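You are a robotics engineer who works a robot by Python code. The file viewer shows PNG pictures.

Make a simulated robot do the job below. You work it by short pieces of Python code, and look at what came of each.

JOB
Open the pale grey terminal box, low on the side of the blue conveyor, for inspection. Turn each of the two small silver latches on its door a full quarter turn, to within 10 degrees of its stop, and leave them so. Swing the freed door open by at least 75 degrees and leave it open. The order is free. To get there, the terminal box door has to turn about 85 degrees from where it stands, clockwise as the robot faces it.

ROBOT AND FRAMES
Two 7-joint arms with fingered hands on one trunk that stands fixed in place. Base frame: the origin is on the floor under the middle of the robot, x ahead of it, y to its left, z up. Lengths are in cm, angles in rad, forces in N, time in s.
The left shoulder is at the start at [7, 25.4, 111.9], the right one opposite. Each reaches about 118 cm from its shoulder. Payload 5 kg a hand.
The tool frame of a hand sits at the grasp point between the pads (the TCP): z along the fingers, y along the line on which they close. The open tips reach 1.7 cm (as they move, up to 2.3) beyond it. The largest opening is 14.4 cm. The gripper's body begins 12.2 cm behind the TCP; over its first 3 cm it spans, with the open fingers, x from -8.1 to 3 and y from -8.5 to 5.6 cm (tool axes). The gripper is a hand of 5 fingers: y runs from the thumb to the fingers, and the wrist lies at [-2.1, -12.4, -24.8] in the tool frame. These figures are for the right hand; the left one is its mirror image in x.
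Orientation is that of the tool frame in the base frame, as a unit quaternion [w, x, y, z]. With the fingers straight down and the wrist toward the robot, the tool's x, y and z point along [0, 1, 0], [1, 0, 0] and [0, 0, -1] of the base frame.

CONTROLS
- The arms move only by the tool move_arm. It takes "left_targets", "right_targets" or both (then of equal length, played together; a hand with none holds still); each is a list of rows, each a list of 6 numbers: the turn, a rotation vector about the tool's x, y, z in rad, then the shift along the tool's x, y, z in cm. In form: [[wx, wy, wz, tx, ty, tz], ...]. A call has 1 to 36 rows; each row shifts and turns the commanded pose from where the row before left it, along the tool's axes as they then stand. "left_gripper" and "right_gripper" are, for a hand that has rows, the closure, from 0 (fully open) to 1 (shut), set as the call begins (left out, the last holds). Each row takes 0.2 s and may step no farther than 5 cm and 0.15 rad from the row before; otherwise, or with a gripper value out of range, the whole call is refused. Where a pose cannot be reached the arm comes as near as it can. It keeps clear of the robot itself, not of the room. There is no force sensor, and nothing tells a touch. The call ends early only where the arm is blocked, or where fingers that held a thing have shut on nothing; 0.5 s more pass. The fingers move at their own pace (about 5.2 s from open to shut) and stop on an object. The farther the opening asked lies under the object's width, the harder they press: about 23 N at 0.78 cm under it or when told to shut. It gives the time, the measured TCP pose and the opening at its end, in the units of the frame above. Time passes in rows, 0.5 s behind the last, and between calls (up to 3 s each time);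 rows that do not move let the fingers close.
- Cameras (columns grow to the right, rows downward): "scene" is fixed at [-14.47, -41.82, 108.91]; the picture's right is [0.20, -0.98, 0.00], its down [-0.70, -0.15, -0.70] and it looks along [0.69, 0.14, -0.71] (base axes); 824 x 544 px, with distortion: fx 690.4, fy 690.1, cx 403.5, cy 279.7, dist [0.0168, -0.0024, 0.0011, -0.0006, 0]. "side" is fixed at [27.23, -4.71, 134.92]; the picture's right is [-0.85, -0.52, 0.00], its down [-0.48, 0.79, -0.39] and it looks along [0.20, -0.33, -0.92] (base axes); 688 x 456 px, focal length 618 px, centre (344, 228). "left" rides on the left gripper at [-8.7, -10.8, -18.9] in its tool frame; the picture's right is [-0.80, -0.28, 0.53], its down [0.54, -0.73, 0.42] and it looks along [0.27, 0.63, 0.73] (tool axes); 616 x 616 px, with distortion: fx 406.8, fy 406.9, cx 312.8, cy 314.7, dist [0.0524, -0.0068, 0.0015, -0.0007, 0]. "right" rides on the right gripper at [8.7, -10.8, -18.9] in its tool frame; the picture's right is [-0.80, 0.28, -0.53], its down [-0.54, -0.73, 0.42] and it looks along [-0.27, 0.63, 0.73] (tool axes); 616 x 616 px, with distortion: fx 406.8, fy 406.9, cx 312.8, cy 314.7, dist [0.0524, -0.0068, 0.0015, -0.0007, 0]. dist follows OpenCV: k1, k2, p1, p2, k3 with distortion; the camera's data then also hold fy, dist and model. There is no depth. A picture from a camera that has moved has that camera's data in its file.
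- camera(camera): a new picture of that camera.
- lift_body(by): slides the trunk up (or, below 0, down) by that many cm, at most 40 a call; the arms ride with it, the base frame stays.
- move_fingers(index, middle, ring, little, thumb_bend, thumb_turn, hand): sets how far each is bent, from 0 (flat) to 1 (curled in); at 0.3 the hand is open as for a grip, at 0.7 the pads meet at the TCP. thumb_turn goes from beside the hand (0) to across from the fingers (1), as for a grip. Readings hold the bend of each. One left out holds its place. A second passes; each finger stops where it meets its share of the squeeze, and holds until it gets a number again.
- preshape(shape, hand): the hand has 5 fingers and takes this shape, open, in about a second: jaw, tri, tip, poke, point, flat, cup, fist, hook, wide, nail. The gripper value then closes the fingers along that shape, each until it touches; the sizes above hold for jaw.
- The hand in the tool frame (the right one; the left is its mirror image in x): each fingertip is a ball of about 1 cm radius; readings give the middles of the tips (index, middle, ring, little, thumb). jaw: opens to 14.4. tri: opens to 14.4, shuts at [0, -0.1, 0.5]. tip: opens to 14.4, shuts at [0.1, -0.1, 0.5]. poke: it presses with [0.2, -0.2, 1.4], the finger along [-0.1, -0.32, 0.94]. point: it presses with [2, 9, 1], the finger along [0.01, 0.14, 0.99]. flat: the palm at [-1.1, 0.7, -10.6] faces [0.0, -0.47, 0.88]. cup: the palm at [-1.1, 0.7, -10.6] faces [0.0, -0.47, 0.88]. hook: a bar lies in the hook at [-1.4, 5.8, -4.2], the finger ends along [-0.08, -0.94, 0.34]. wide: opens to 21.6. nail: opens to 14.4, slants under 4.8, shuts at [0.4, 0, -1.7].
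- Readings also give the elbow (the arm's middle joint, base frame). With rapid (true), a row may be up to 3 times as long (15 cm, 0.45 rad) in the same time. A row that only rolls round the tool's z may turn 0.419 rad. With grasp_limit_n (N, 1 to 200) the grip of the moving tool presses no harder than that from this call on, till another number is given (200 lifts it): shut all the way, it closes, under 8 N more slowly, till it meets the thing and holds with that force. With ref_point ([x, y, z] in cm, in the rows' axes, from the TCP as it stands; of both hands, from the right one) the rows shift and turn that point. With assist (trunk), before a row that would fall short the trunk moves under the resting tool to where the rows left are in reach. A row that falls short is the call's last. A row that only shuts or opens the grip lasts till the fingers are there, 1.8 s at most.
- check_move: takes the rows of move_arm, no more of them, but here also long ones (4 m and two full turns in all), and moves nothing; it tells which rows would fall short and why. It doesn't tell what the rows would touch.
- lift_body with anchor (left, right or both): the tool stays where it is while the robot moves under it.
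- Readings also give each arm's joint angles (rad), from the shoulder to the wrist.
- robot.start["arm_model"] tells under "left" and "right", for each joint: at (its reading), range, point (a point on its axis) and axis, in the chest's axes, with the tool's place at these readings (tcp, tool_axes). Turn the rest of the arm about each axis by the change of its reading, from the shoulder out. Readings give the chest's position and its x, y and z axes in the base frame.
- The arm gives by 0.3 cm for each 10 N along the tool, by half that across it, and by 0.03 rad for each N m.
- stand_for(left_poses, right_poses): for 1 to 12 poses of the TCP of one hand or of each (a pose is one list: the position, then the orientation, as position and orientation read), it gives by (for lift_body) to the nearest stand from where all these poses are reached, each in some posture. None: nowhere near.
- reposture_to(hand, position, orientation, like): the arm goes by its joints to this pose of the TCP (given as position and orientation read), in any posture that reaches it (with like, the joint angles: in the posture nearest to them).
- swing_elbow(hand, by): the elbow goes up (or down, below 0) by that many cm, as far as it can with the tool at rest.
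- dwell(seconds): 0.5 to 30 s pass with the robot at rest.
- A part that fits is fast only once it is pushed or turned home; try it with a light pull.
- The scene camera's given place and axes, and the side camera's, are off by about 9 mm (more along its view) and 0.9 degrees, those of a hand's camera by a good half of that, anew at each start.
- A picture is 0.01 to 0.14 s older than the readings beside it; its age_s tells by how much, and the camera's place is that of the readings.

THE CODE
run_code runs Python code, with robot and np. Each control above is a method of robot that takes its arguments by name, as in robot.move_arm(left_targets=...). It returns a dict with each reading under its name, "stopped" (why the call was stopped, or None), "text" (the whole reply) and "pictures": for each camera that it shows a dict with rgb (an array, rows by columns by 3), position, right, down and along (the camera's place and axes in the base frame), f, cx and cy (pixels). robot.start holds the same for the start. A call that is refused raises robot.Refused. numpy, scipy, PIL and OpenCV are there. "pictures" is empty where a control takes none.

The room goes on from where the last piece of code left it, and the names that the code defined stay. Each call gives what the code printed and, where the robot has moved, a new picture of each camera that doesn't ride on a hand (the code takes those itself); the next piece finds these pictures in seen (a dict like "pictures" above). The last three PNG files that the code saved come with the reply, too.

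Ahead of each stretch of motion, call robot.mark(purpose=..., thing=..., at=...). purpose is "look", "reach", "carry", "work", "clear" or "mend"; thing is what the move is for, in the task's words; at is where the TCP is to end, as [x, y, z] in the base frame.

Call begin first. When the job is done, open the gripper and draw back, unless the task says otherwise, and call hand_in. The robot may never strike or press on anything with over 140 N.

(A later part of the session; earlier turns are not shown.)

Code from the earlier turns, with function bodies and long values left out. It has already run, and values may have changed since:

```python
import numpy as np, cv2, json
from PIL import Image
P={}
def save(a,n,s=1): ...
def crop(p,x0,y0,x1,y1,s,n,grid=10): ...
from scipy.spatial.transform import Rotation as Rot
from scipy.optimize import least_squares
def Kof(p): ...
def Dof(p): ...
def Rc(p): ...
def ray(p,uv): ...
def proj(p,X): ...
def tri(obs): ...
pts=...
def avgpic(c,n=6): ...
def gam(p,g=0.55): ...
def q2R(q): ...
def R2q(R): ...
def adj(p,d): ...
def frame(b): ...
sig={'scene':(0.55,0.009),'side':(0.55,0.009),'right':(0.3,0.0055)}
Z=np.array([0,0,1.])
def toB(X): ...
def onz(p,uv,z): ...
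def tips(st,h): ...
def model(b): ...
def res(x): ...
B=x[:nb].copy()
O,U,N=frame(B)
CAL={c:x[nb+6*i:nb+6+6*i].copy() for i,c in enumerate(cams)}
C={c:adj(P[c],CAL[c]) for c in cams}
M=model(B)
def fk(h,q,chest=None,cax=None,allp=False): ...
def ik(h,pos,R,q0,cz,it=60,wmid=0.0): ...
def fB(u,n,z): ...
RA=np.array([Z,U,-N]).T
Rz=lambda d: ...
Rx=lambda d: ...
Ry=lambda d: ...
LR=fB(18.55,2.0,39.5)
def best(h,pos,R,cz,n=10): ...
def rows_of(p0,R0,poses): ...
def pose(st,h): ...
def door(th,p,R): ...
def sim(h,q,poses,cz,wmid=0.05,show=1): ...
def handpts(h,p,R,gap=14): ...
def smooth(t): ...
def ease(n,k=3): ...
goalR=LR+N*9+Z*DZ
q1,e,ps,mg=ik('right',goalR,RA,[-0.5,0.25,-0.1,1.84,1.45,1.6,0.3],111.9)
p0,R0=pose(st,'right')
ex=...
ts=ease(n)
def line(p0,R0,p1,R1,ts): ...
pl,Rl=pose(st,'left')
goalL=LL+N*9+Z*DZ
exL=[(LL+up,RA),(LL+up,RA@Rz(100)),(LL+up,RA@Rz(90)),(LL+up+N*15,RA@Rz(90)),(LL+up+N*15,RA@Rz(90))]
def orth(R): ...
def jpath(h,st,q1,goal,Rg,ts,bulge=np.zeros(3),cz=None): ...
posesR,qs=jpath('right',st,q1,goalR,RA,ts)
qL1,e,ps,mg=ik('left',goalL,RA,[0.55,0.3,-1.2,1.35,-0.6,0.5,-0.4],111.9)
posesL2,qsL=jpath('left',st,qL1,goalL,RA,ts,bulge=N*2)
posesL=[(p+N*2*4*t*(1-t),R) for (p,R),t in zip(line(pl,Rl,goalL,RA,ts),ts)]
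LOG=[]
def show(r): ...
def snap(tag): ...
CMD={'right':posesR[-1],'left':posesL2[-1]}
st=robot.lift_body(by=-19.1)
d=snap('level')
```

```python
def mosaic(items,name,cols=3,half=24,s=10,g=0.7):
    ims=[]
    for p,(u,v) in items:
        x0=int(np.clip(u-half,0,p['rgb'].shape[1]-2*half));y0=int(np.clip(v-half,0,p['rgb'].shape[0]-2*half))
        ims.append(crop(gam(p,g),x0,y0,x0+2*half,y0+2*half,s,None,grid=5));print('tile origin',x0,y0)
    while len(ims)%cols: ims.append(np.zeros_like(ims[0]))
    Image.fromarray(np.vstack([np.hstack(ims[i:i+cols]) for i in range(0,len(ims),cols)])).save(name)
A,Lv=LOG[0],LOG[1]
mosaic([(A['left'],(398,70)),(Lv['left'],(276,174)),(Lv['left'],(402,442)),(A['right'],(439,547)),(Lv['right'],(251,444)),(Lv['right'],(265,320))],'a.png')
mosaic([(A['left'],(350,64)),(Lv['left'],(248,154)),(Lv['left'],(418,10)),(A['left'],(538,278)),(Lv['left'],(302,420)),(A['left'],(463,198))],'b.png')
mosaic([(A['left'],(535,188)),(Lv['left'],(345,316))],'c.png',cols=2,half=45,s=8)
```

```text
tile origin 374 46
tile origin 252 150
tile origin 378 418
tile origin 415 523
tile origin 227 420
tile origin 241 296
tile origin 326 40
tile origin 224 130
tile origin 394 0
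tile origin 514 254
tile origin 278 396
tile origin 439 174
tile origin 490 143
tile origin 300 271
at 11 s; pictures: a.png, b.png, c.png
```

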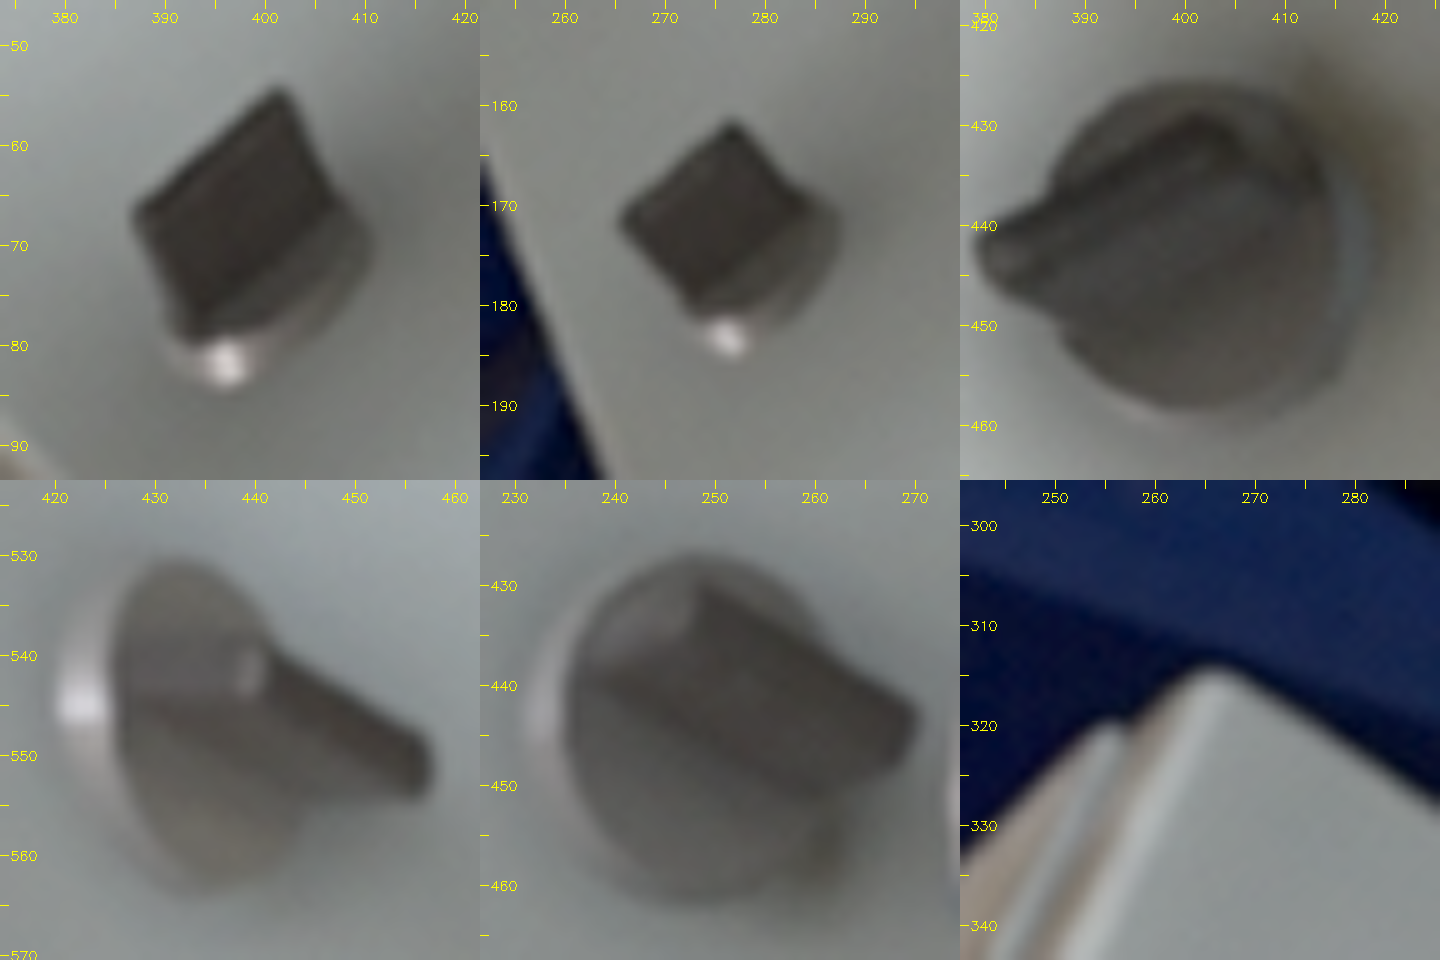

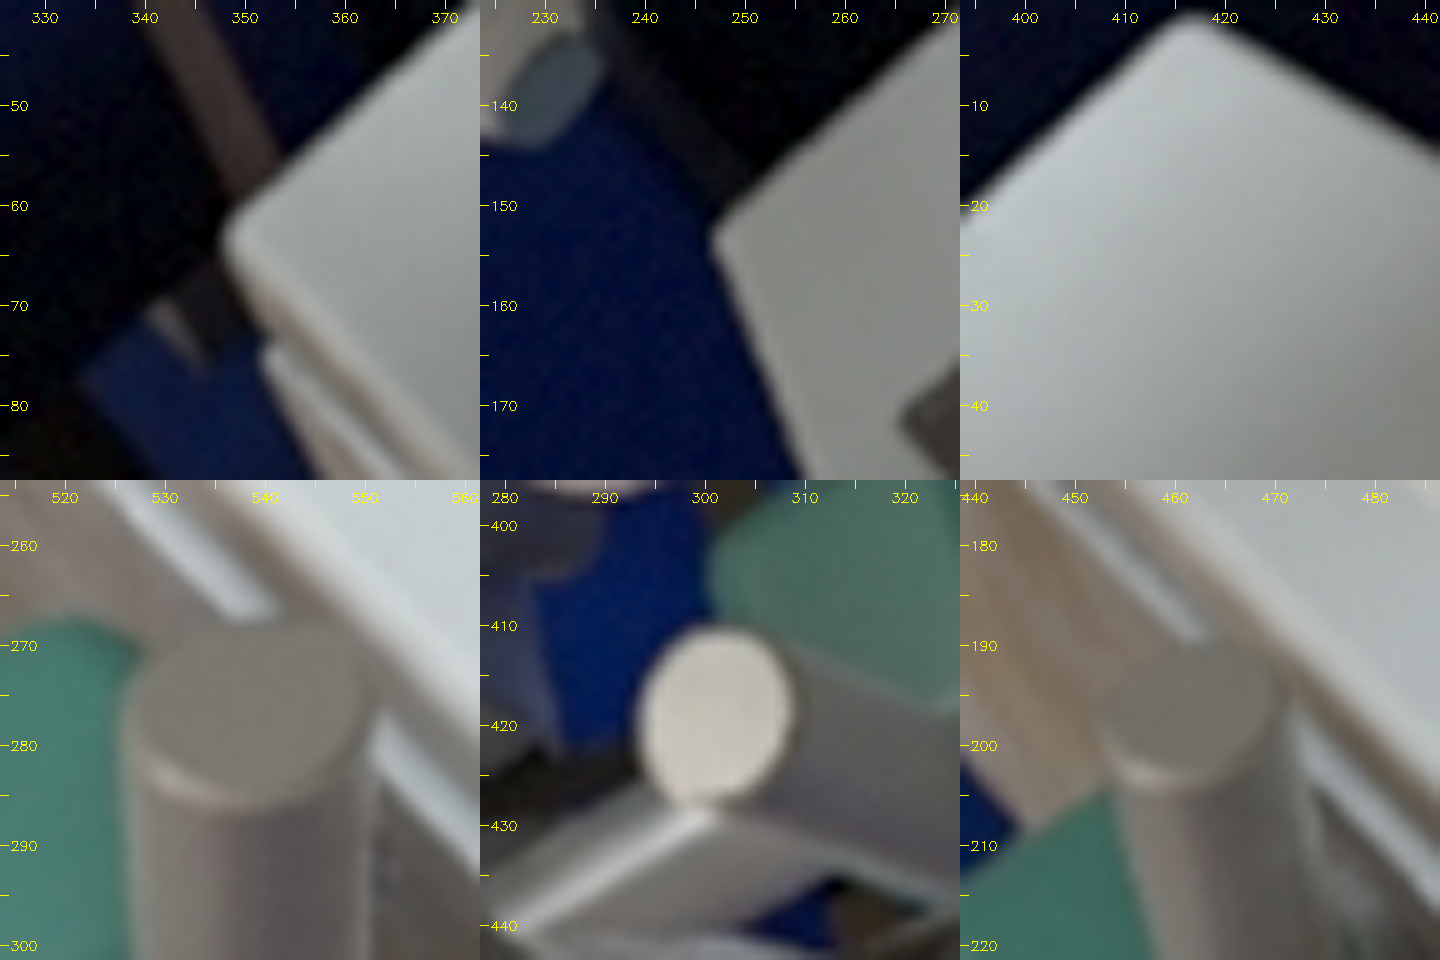

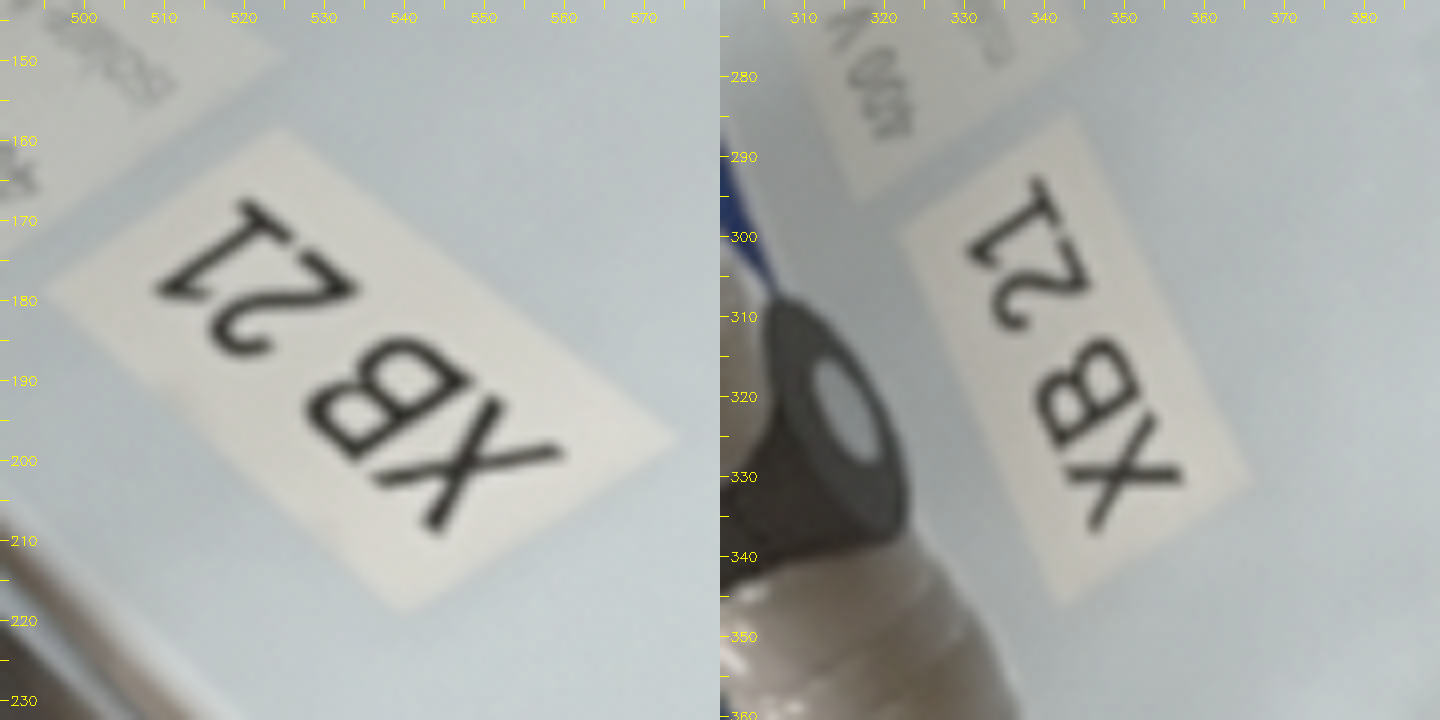

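```python
OBS=[]  # (name, camname, picture, uv, sigma)
for k,v in pts.items():
    for c,uv in v.items():
        if k in('post1','rod3','rod4','post2'): continue
        OBS.append((k,c,P[c],uv,1.2 if k.startswith('rod') else 0.7))
def add(c,p,d,s=0.7):
    for k,uv in d.items(): OBS.append((k,c,p,uv,s))
add('left',A['left'],{'latchR_tipTop':(387.5,67.3),'latchR_tipBot':(401.8,54.8),'doorTR':(348.5,62.5),'rod1':(538.3,275.7),'rod2':(461.5,196),'lab1':(524.5,158.3),'lab2':(574.5,197),'lab3':(540,219.7),'lab4':(495,178.8),'X':(547.8,200.5),'boltA':(366,215.5),'boltB':(398,215)})
add('left',Lv['left'],{'latchR_tipTop':(265.8,171.5),'latchR_tipBot':(277,162),'doorTR':(246.3,152.7),'doorBR':(416.5,0.5),'rod1':(301,419.3),'latchL_base':(400.7,442),'latchL_tipTop':(381,442.5),'latchL_tipBot':(402.7,430.7),'lab1':(343.3,284.3),'lab2':(366.3,330.8),'lab3':(342,346.5),'lab4':(321.7,298.7),'X':(350,329.3)})
add('right',A['right'],{'latchR_tipTop':(440,541.2),'latchR_tipBot':(457,551.2),'latchR_base':(434.8,546.7),'boltA':(239.5,453.5),'boltB':(255,502)})
add('right',Lv['right'],{'latchR_tipTop':(248,431.5),'latchR_tipBot':(269.5,444.3),'latchR_base':(249.3,444.2),'doorTR':(266,313.5),'boltA':(94,379.5),'boltB':(108.5,431)})
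OBS=[(k,c,p,uv,2.0 if k.startswith('bolt') else s) for k,c,p,uv,s in OBS]
KN=[] # known points
def addk(c,p,X,uv,s): KN.append((c,p,X,uv,s))
Tr,Tl=tips(Lv['st'],'right'),tips(Lv['st'],'left')
addk('right',Lv['right'],Tr[0],(308,350),3);addk('right',Lv['right'],Tr[1],(340,372),3)
addk('left',Lv['left'],Tl[0],(322,361),3);addk('left',Lv['left'],Tl[1],(290,381.5),3)
def solve():
    global B,O,U,N,CAL,C,M
    cams4=['scene','side','right','left'];sig['left']=sig['right']
    free=sorted({o[0] for o in OBS}-set(model(np.ones(13))))
    X0=np.concatenate([tri([(o[2],o[3]) for o in OBS if o[0]==k])[0] for k in free])
    def unpack(x):
        M=model(x[:13]);D={c:x[13+6*i:19+6*i] for i,c in enumerate(cams4)}
        for i,k in enumerate(free): M[k]=x[37+3*i:40+3*i]
        return M,D
    def res(x):
        M,D=unpack(x);r=[]
        for c in cams4: r+=list(D[c][:3]/sig[c][0])+list(D[c][3:]/sig[c][1])
        for k,c,p,uv,s in OBS: r+=list((proj(adj(p,D[c]),M[k])[0]-uv)/s)
        for c,p,X,uv,s in KN: r+=list((proj(adj(p,D[c]),X)[0]-uv)/s)
        return np.array(r)
    s=least_squares(res,np.concatenate([B,np.zeros(24),X0]),loss='soft_l1',f_scale=2)
    M,CAL=unpack(s.x);B=s.x[:13].copy();O,U,N=frame(B);C={c:adj(P[c],CAL[c]) for c in cams4}
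    print(s.cost,B,np.degrees(B[3]));print(np.sqrt(np.diag(np.linalg.inv(s.jac.T@s.jac)))[:13])
    for c in cams4: print(c,CAL[c]*[1,1,1,57,57,57])
    for k in M: print(k,M[k],toB(M[k]),[(c[:2],*(proj(adj(p,CAL[c]),M[k])[0]-uv).round(1).tolist()) for kk,c,p,uv,_ in OBS if kk==k])
    print([(c[:2],*(proj(adj(p,CAL[c]),X)[0]-uv).round(1).tolist()) for c,p,X,uv,_ in KN])
solve()
def overlay(d,c,box,s,Xs,rad=1.0,g=0.8):
    x0,y0,x1,y1=box;im=crop(gam(d[c],g),x0,y0,x1,y1,s,None);cam=adj(d[c],CAL[c])
    for X in Xs:
        uv=proj(cam,X)[0];rr=rad*cam['f']/((X-cam['position'])@cam['along'])
        cv2.circle(im,(int((uv[0]-x0+.5)*s),int((uv[1]-y0+.5)*s)),max(2,int(rr*s)),(0,255,0),1)
    return im
TT=np.vstack([Tr[[0,1,4]],Tl[[0,1,4]]])
Image.fromarray(np.vstack([np.hstack([overlay(Lv,'side',(150,235,230,315),6,TT,.9),overlay(Lv,'side',(385,190,465,270),6,TT,.9),overlay(Lv,'left',(170,75,250,155),6,TT[:3],.9)]),
 np.hstack([overlay(Lv,'scene',(330,180,410,260),6,TT,.9),overlay(Lv,'scene',(505,340,585,420),6,TT,.9),overlay(Lv,'right',(240,320,400,480),3,TT[:3],.9)])])).save('a.png')
```

```text
28.902583190117703 [ 58.61 -43.55  42.17   2.36  59.91  30.    18.66  -3.25   1.96   0.95 -20.18  14.72   0.16] 135.0212033873486
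[0.07 0.1  0.1  0.   0.17 0.1  0.07 0.05 0.04 0.02 0.08 0.09 0.06]
scene [ 0.09  0.25 -1.    0.04  0.1   0.67]
side [ 0.58 -0.11  0.66  0.53  0.32  0.11]
right [ 0.16  0.31  0.5   0.2  -0.79  0.15]
left [-0.09  0.02  0.43  0.27  0.02  0.22]
doorTL [ 79.78 -22.36  42.17] [-29.95  -0.    42.17] [('sc', 0.0, -0.7), ('si', 0.7, 0.5), ('ri', 0.3, -0.9)]
doorTR [ 37.44 -64.74  42.17] [29.95  0.   42.17] [('sc', -1.0, -0.1), ('si', 0.6, -0.1), ('le', -1.2, 0.2), ('le', 0.5, -0.4), ('ri', 0.2, 0.2)]
doorBL [ 79.78 -22.36  12.17] [-29.95  -0.    12.17] [('sc', -0.3, 0.2), ('si', 0.0, 0.0)]
doorBR [ 37.44 -64.74  12.17] [29.95  0.   12.17] [('sc', 0.1, -0.5), ('si', -0.6, -0.1), ('le', 0.2, 0.3)]
latchR_tipTop [ 44.04 -55.36  39.88] [18.66  1.96 39.88] [('sc', 0.2, 0.7), ('si', 0.2, 0.1), ('ri', -0.3, 0.3), ('le', 0.3, -0.5), ('le', 0.2, -0.1), ('ri', 0.2, 0.1), ('ri', -0.4, 0.9)]
latchR_tipBot [ 44.04 -55.36  37.98] [18.66  1.96 37.98] [('sc', -0.2, -0.6), ('si', -0.4, 0.2), ('ri', 0.0, -0.1), ('le', -0.1, -0.1), ('le', 0.1, 0.0), ('ri', -0.2, -0.2), ('ri', -0.0, 0.4)]
latchL_tipTop [ 71.49 -27.89  39.88] [-20.18   1.96  39.88] [('si', 0.1, -0.6), ('le', -0.3, 0.7)]
latchL_tipBot [ 71.49 -27.89  37.98] [-20.18   1.96  37.98] [('sc', -0.3, 0.1), ('si', 0.2, 0.0), ('le', 0.5, 0.1)]
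latchR_base [ 45.14 -56.46  38.93] [18.66  0.4  38.93] [('sc', 0.6, -0.1), ('si', -0.1, 0.1), ('ri', 0.2, -0.5), ('ri', -0.2, -0.3), ('ri', 0.4, -1.2)]
latchL_base [ 72.59 -28.99  38.93] [-20.18   0.4   38.93] [('si', -0.1, -0.1), ('le', -0.5, -0.5)]
backTL [ 90.31 -32.65  42.33] [-30.11 -14.72  42.33] [('si', -0.2, -0.2), ('ri', -0.6, 1.2)]
backTR [ 47.74 -75.26  42.33] [ 30.11 -14.72  42.33] [('sc', 0.8, 0.3)]
backBR [ 47.74 -75.26  12.02] [ 30.11 -14.72  12.02] [('sc', -0.0, 0.4)]
X [ 64.87 -37.25  38.94] [-8.87  0.02 38.94] [('le', -0.0, -0.0), ('le', 0.0, 0.1)]
boltA [ 55.54 -75.03  52.11] [ 24.44 -20.08  52.11] [('le', -0.2, 0.4), ('ri', -0.2, 1.0), ('ri', 0.4, -0.9)]
boltB [ 58.74 -72.67  47.69] [ 20.51 -20.68  47.69] [('le', -0.1, 0.2), ('ri', -0.2, 0.8), ('ri', 0.3, -0.7)]
lab1 [ 61.28 -40.78  37.63] [-3.85  0.06 37.63] [('le', -0.1, -0.1), ('le', 0.1, 0.1)]
lab2 [ 65.64 -36.44  37.62] [-9.99  0.05 37.62] [('le', 0.1, 0.1), ('le', -0.1, -0.2)]
lab3 [ 65.67 -36.47  40.32] [-10.     0.01  40.32] [('le', -0.0, -0.1), ('le', 0.1, 0.1)]
lab4 [ 61.27 -40.84  40.29] [-3.79  0.03 40.29] [('le', -0.2, -0.3), ('le', 0.2, 0.3)]
rod1 [ 67.19 -28.68  44.17] [-16.58   4.44  44.17] [('sc', 0.0, 0.2), ('si', -0.2, 0.3), ('ri', -0.3, -0.0), ('le', -0.0, 0.3), ('le', 0.1, -0.4)]
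rod2 [ 60.61 -35.25  44.17] [-7.29  4.45 44.17] [('sc', 0.0, 0.8), ('si', -0.4, -0.0), ('ri', -0.1, 0.2), ('le', -0.0, 0.2)]
[('ri', 3.0, 1.9), ('ri', 2.6, 2.1), ('le', 1.9, -0.0), ('le', -0.5, -1.3)]
at 11 s; pictures: a.png
```

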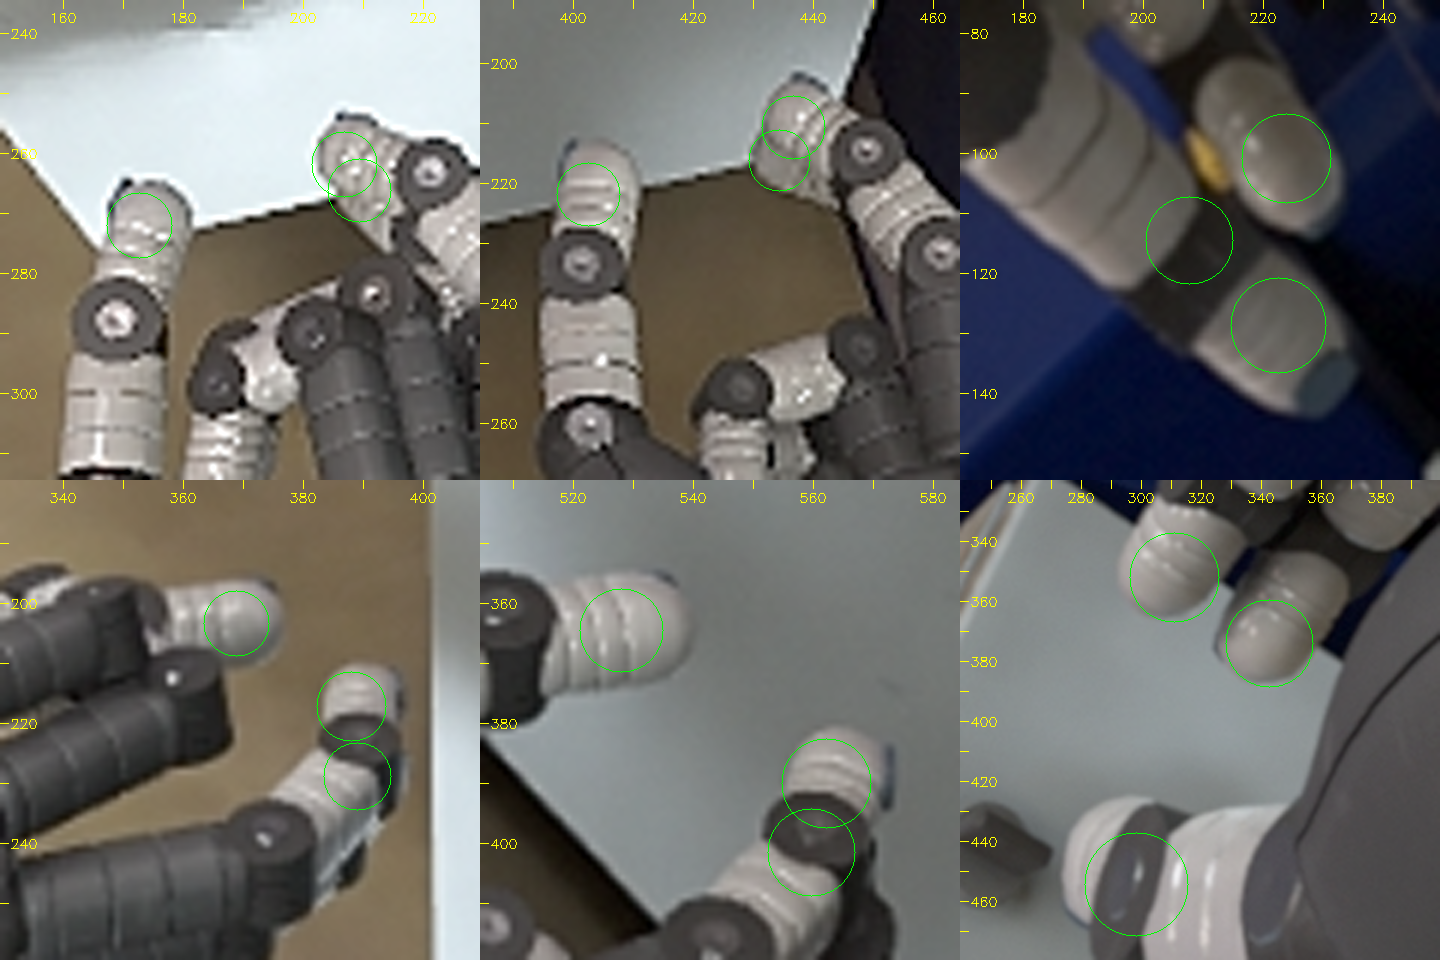

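```python
pl,Rl=pose(st,'left')
for k,(a,b) in {'ringPIP':((211.5,283.3),(358.3,212.3)),'littlePIP':((202,290),(345,198)),'midDIP':((221,263),(390,221))}.items():
    X,e=tri([(C['side'],a),(C['scene'],b)]);print(k,(X-pl)@Rl,e)
RA=np.array([Z,U,-N]).T
LL=fB(-20.18,2.1,38.93);LR=fB(18.66,2.1,38.93);HZ=12.0;HN=-0.6
print('rod in tool',(M['rod1']-LL)@RA)
# hinge
cl=adj(Lv['left'],CAL['left']);cr=adj(Lv['right'],CAL['right'])
def onn(p,uv,n):
    o,d=ray(p,uv);return o+d*(n-(o-O)@N)/(d@N)
mosaic([(Lv['left'],(457,24)),(Lv['right'],(497,560))],'a.png',cols=2,half=40,s=8,g=0.5)
for n_ in(0,-0.6,-1.2): print(n_,toB(onn(cl,(448,13),n_)),toB(onn(cl,(470,26),n_)),toB(onn(cr,(498,545),n_)))
pR=[(LR,RA),(LR,RA@Rz(50)),(LR,RA@Rz(100)),(LR,RA@Rz(90))]+[door(t,LR,RA@Rz(90)) for t in(5,10,15,20,25,30)]
pL=[(LL,RA),(LL,RA@Rz(50)),(LL,RA@Rz(100)),(LL,RA@Rz(90))]+[(LL+N*15,RA@Rz(90))]*6
print(robot.check_move(right_targets=rows_of(*pose(st,'right'),pR),left_targets=rows_of(*pose(st,'left'),pL))['text'])
```

```text
ringPIP [ 5.35  3.52 -4.92] [0.1, 0.1]
littlePIP [ 7.83  2.36 -6.4 ] [0.02, 0.02]
midDIP [ 2.75  5.18 -0.78] [0.08, 0.08]
rod in tool [ 5.24  3.6  -2.34]
tile origin 417 0
tile origin 457 520
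0 [22.5   0.   11.63] [17.3  0.  11.7] [22.09  0.   11.62]
-0.6 [23.56 -0.6  11.25] [18.26 -0.6  11.32] [22.38 -0.6  10.88]
-1.2 [24.63 -1.2  10.86] [19.22 -1.2  10.94] [22.67 -1.2  10.14]
right hand would fall short: row 10 (row 10: the arm would meet the robot's body; short by 1.2 cm and 0.052 rad; no clear posture reaches the last pose from here; it does with the tool turned by [0.192, 0.07, -0.157] rad about the base axes; with assist the robot looks for a place from which the rows are in reach)
left fingertips at the last pose, as now bent (base frame): [[62.1, -16.7, 36.1], [60.2, -18.4, 36.1], [52.6, -14.1, 39.9], [50.9, -14.6, 40.1], [61.1, -17.5, 41.8]]
right fingertips at the last pose, as now bent (base frame): [[35.1, -48.2, 31.7], [37.0, -46.4, 31.8], [31.9, -38.3, 30.8], [32.5, -36.5, 30.5], [33.9, -45.2, 36.6]]
at 11 s; pictures: scene, side, a.png
```

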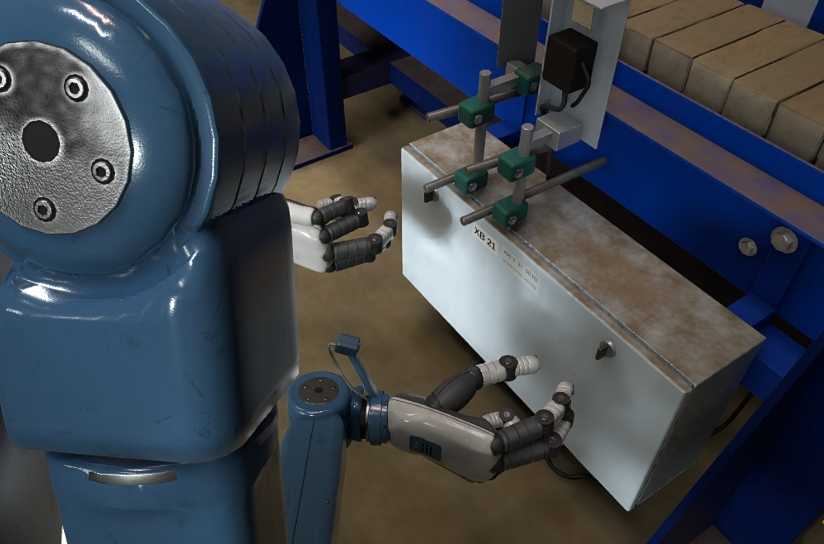

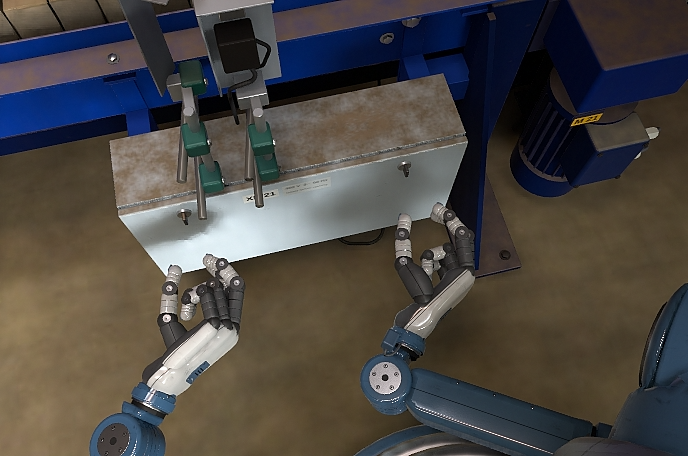

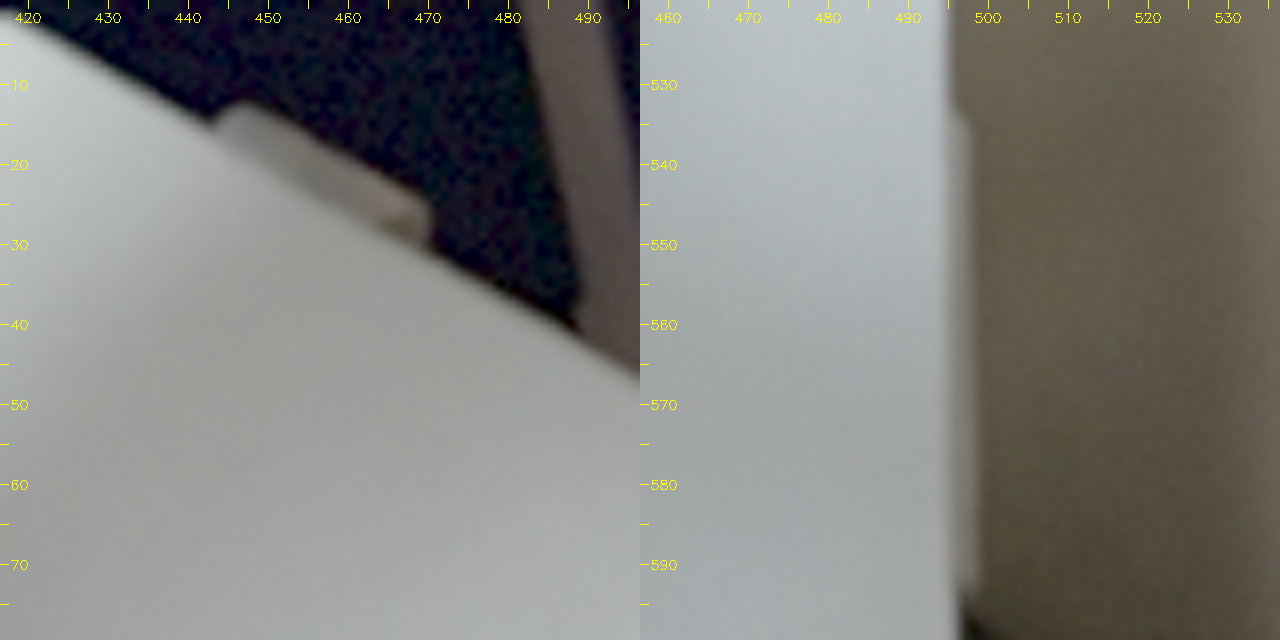

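```python
def go(left=None,right=None,frm=None,**kw):
    global st
    a={}
    for h,ps_ in(('left',left),('right',right)):
        if ps_ is not None:
            a[h+'_targets']=rows_of(*(CMD[h] if frm=='cmd' else pose(st,h)),ps_)
    st=robot.move_arm(**a,**kw)
    for h,ps_ in(('left',left),('right',right)):
        if ps_ is not None: CMD[h]=ps_[-1]
    show(st);return st
def views(tag,Xl=None,Xr=None,name='a.png'):
    d=snap(tag);rows=[]
    for h,X in(('left',LL if Xl is None else Xl),('right',LR if Xr is None else Xr)):
        ims=[]
        for c,half,s in((h,80,3),('scene',40,6),('side',40,6)):
            u,v=proj(adj(d[c],CAL[c]),X)[0];p=d[c]
            x0=int(np.clip(u-half,0,p['rgb'].shape[1]-2*half));y0=int(np.clip(v-half,0,p['rgb'].shape[0]-2*half))
            ims.append(crop(gam(p,0.75),x0,y0,x0+2*half,y0+2*half,s,None))
        rows.append(np.hstack(ims))
    Image.fromarray(np.vstack(rows)).save(name);return d
robot.mark(purpose='reach',thing='the two latches on the terminal box door',at=[float(v) for v in LR])
ts=ease(9)
go(left=line(*pose(st,'left'),LL+Z*0.05+U*0.08,RA,ts),right=line(*pose(st,'right'),LR+Z*0.05+U*0.05,RA,ts),left_gripper=0.85,right_gripper=0.85)
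d=views('around')
```

```text
t 13.3 stopped None chest [0.3, -0.11, 92.65]
left box [-20.07   2.1   38.91] rot vs RA [-0.1   0.21 -0.09] gap 2.17 q [0.492, 0.079, -0.922, 1.105, -0.892, 0.698, -0.307] elb [31.03, 26.22, 52.45]
   tips [[-1.24, 2.13, 0.57], [1.31, 2.09, 0.52], [3.62, -1.01, -7.74], [5.13, -1.03, -8.79], [0.04, -2.24, 0.44]] [0.64, 0.64, 0.95, 0.96, 0.64, 1.0]
right box [18.62  2.09 38.93] rot vs RA [ 0.08 -0.01 -0.18] gap 2.21 q [-0.37, 0.218, -0.119, 1.77, 1.731, 1.59, 0.197] elb [-6.55, -35.17, 49.07]
   tips [[1.23, 2.1, 0.57], [-1.26, 2.1, 0.43], [-3.45, -0.98, -7.81], [-5.2, -1.24, -8.78], [-0.04, -2.08, 0.29]] [0.63, 0.64, 0.95, 0.96, 0.64, 1.0]
at 13 s; pictures: scene, side, a.png
```

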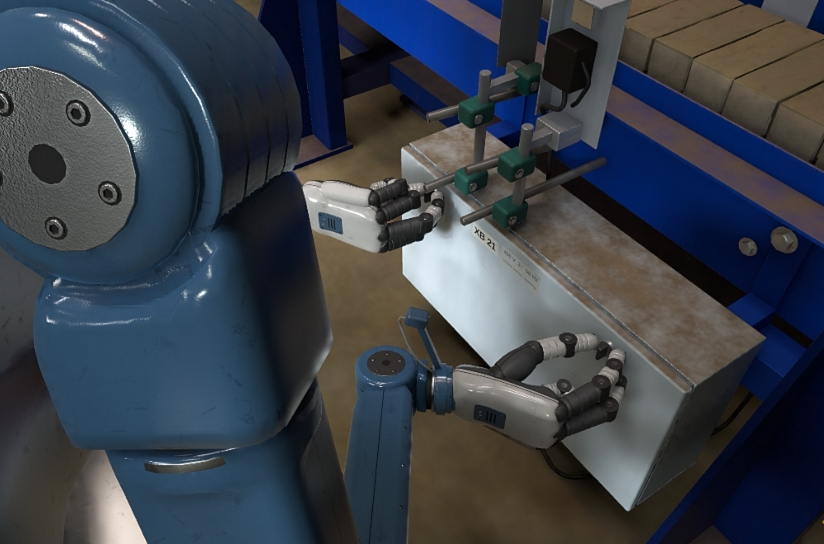

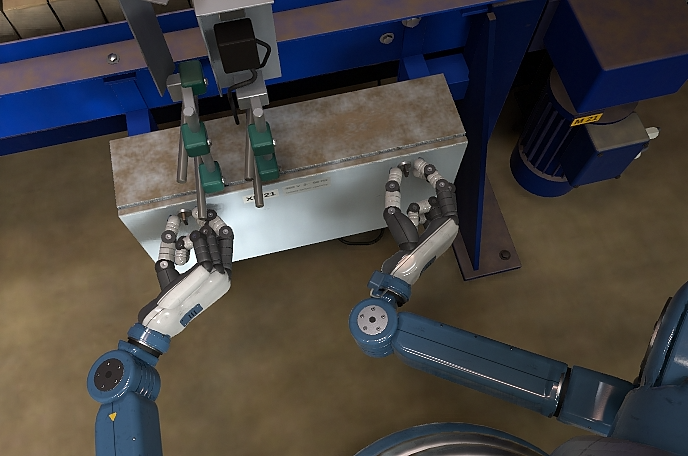

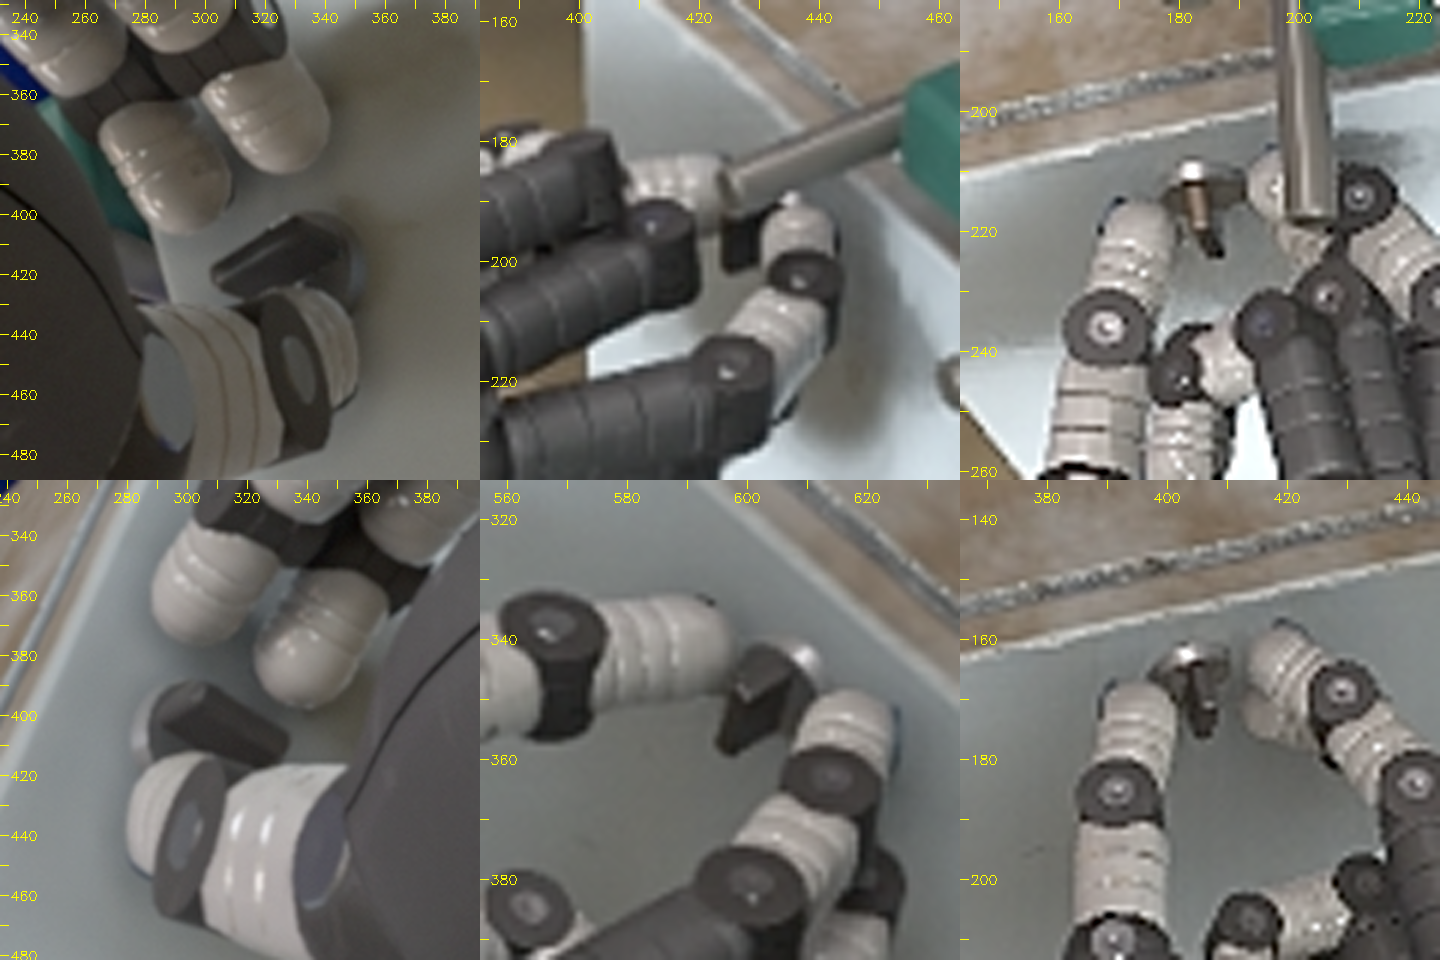

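```python
robot.mark(purpose='reach',thing='the two latches on the terminal box door',at=[float(v) for v in LR])
st=robot.move_arm(left_targets=[[0]*6],right_targets=[[0]*6],left_gripper=1,right_gripper=1);show(st)
d=views('pinched')
```

```text
t 15.1 stopped None chest [0.29, -0.09, 92.65]
left box [-20.3    2.12  39.06] rot vs RA [-0.17  0.24 -0.16] gap 0.06 q [0.492, 0.079, -0.92, 1.105, -0.89, 0.703, -0.309] elb [30.83, 26.1, 52.59]
   tips [[-1.22, 0.8, 0.5], [1.29, 1.0, 0.49], [3.45, -1.0, -8.54], [5.08, -1.01, -9.51], [-0.05, -1.35, 0.38]] [0.7, 0.7, 0.99, 1.0, 0.69, 1.0]
right box [18.63  2.15 38.92] rot vs RA [-0.17 -0.03  0.07] gap 0.39 q [-0.368, 0.216, -0.119, 1.772, 1.735, 1.592, 0.195] elb [-5.97, -34.84, 48.82]
   tips [[1.28, 0.76, 0.6], [-1.28, 1.19, 0.51], [-3.47, -1.0, -8.57], [-5.15, -0.94, -9.4], [0.06, -1.27, 0.37]] [0.7, 0.69, 0.98, 1.0, 0.68, 1.0]
at 15 s; pictures: scene, side, a.png
```

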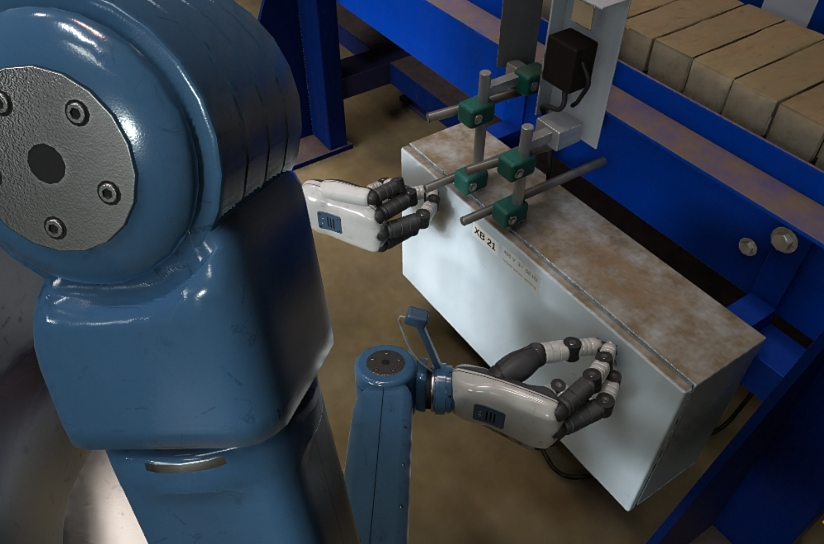

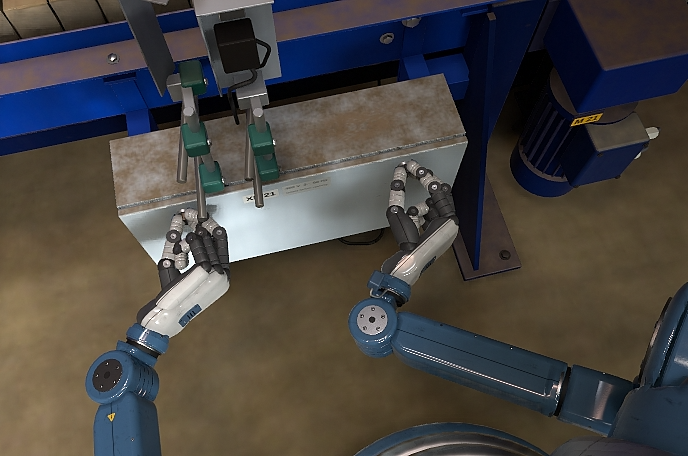

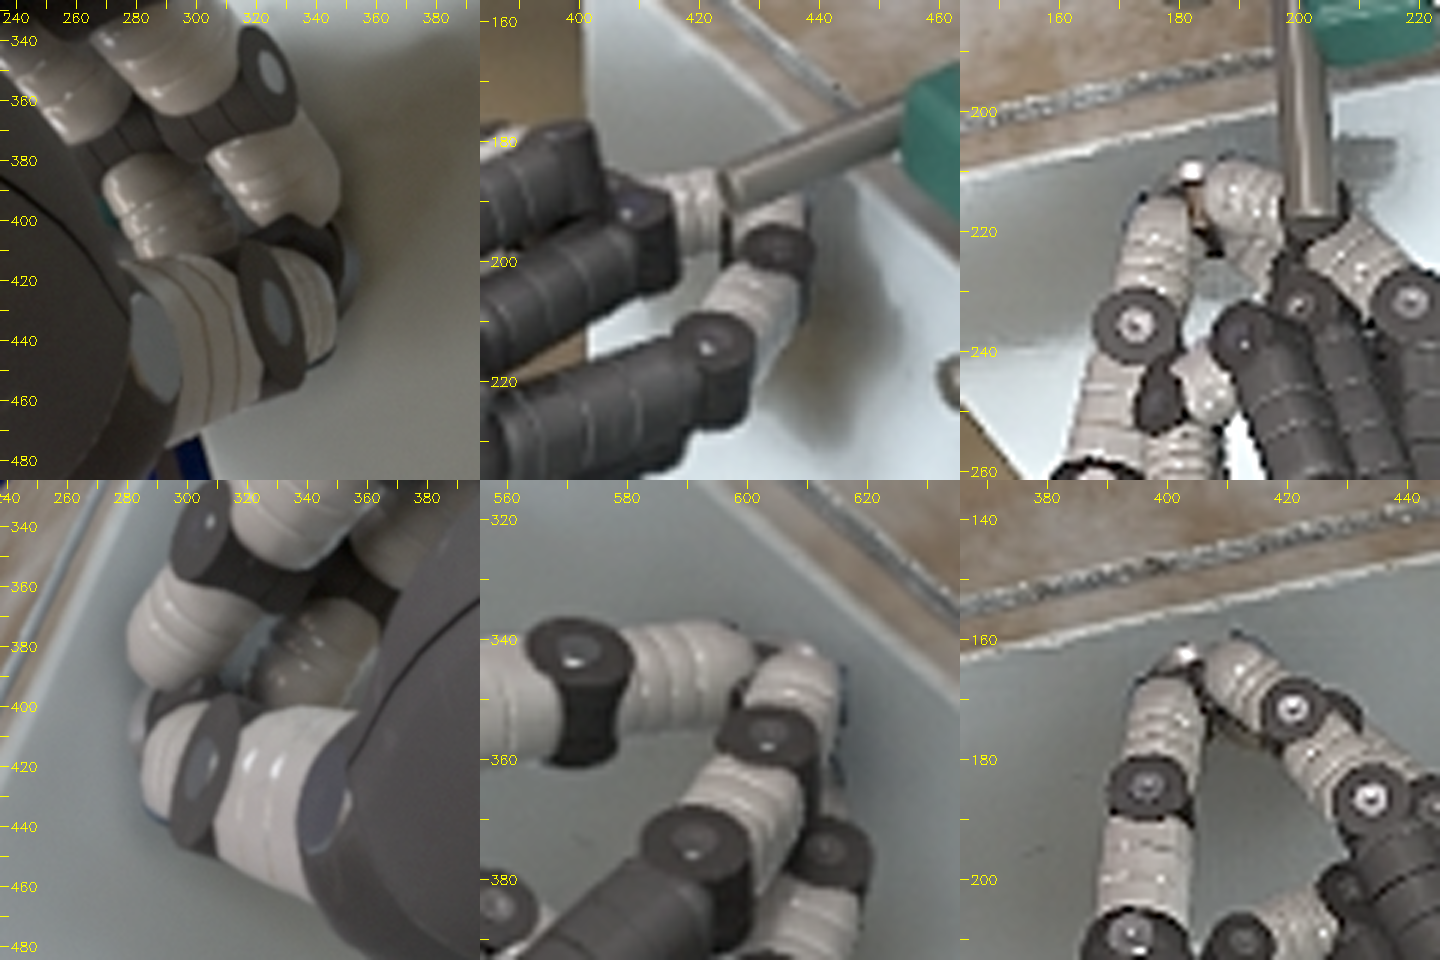

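```python
def turn(L,a,p,R):
    D=Rot.from_rotvec(-N*np.radians(a)).as_matrix();return L+D@(p-L),D@R
G={'left':(LL+Z*0.1,RA),'right':(LR+Z*0.05,RA)}
robot.mark(purpose='work',thing='turn the two latches a quarter turn',at=[float(v) for v in LR])
an=20*ease(5,1)
go(left=[turn(LL,a,*G['left']) for a in an],right=[turn(LR,a,*G['right']) for a in an])
d=views('turn20')
```

```text
t 16.6 stopped None chest [0.3, -0.08, 92.62]
left box [-20.08   2.18  38.88] rot vs RA [ 0.32  0.   20.01] gap 0.07 q [0.586, 0.168, -1.119, 1.25, -1.127, 0.466, -0.213] elb [34.04, 30.26, 54.52]
   tips [[-1.23, 1.02, 0.64], [1.28, 0.36, 0.19], [3.6, -0.56, -9.28], [5.3, -0.79, -9.96], [-0.26, -1.36, 0.5]] [0.69, 0.72, 1.0, 1.0, 0.69, 1.0]
right box [18.68  2.12 38.85] rot vs RA [ 0.24 -0.33 19.96] gap 0.38 q [-0.393, 0.232, -0.108, 1.89, 1.95, 1.552, 0.379] elb [-7.24, -35.9, 49.09]
   tips [[1.24, 0.69, 0.46], [-1.37, 1.4, 0.61], [-3.59, -0.66, -9.33], [-5.26, -0.78, -10.03], [-0.17, -1.29, 0.33]] [0.71, 0.68, 1.0, 1.0, 0.68, 1.0]
at 17 s; pictures: scene, side, a.png
```

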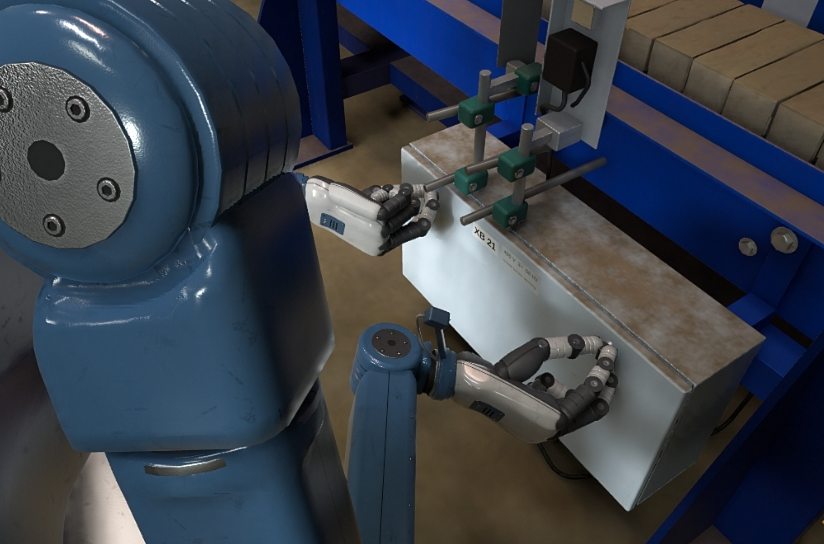

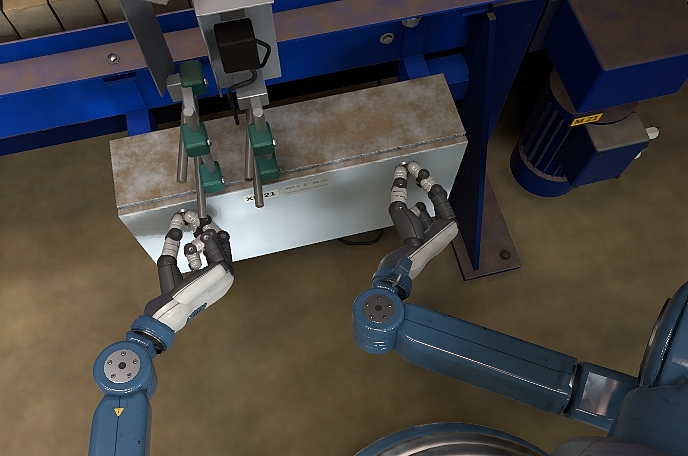

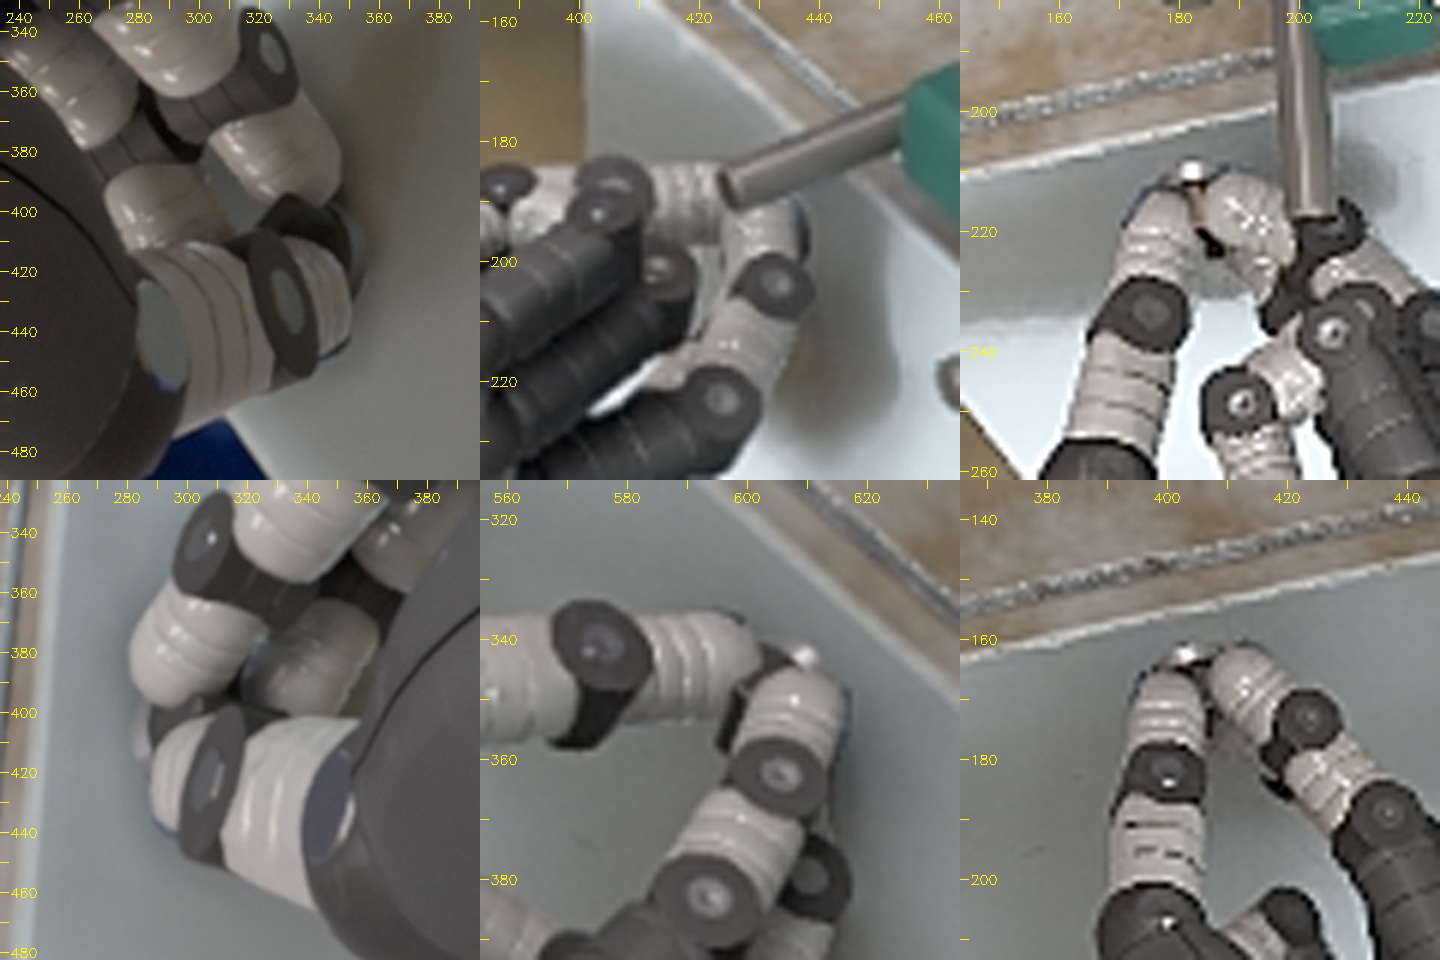

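```python
def wing(L,a,th=0):
    c=L-N*((L-O)@N);D=Rot.from_rotvec(-N*np.radians(a)).as_matrix()
    V=np.array([c+D@(U*su*0.24+N*n+Z*sz*1.02) for n in(0.4,2.0) for su,sz in((-1,-1),(-1,1),(1,1),(1,-1))])
    return np.array([door(th,v,np.eye(3))[0] for v in V])
def wview(d,c,L,angs,half=14,s=17,th=0,g=0.6):
    cam=adj(d[c],CAL[c]);u,v=proj(cam,door(th,L-N*0.8,np.eye(3))[0])[0];x0,y0=int(u-half),int(v-half)
    im=crop(gam(d[c],g),x0,y0,x0+2*half,y0+2*half,s,None,grid=5)
    for a,col in zip(angs,[(0,255,0),(255,0,0),(0,128,255)]):
        q=((proj(cam,wing(L,a,th))-[x0,y0]+.5)*s).astype(int)
        for i,j in[(4,5),(5,6),(6,7),(7,4),(0,4),(1,5),(2,6),(3,7)]: cv2.line(im,tuple(map(int,q[i])),tuple(map(int,q[j])),col,1)
    return cv2.resize(im,(400,400))
ds=LOG[-3:]
Image.fromarray(np.vstack([np.hstack([wview(d,'side',LL,[0]),wview(d,'left',LL,[0],40,8),wview(d,'scene',LR,[0]),wview(d,'right',LR,[0],40,8)]) for d in ds])).save('a.png')
```

```text
at 17 s; pictures: a.png
```

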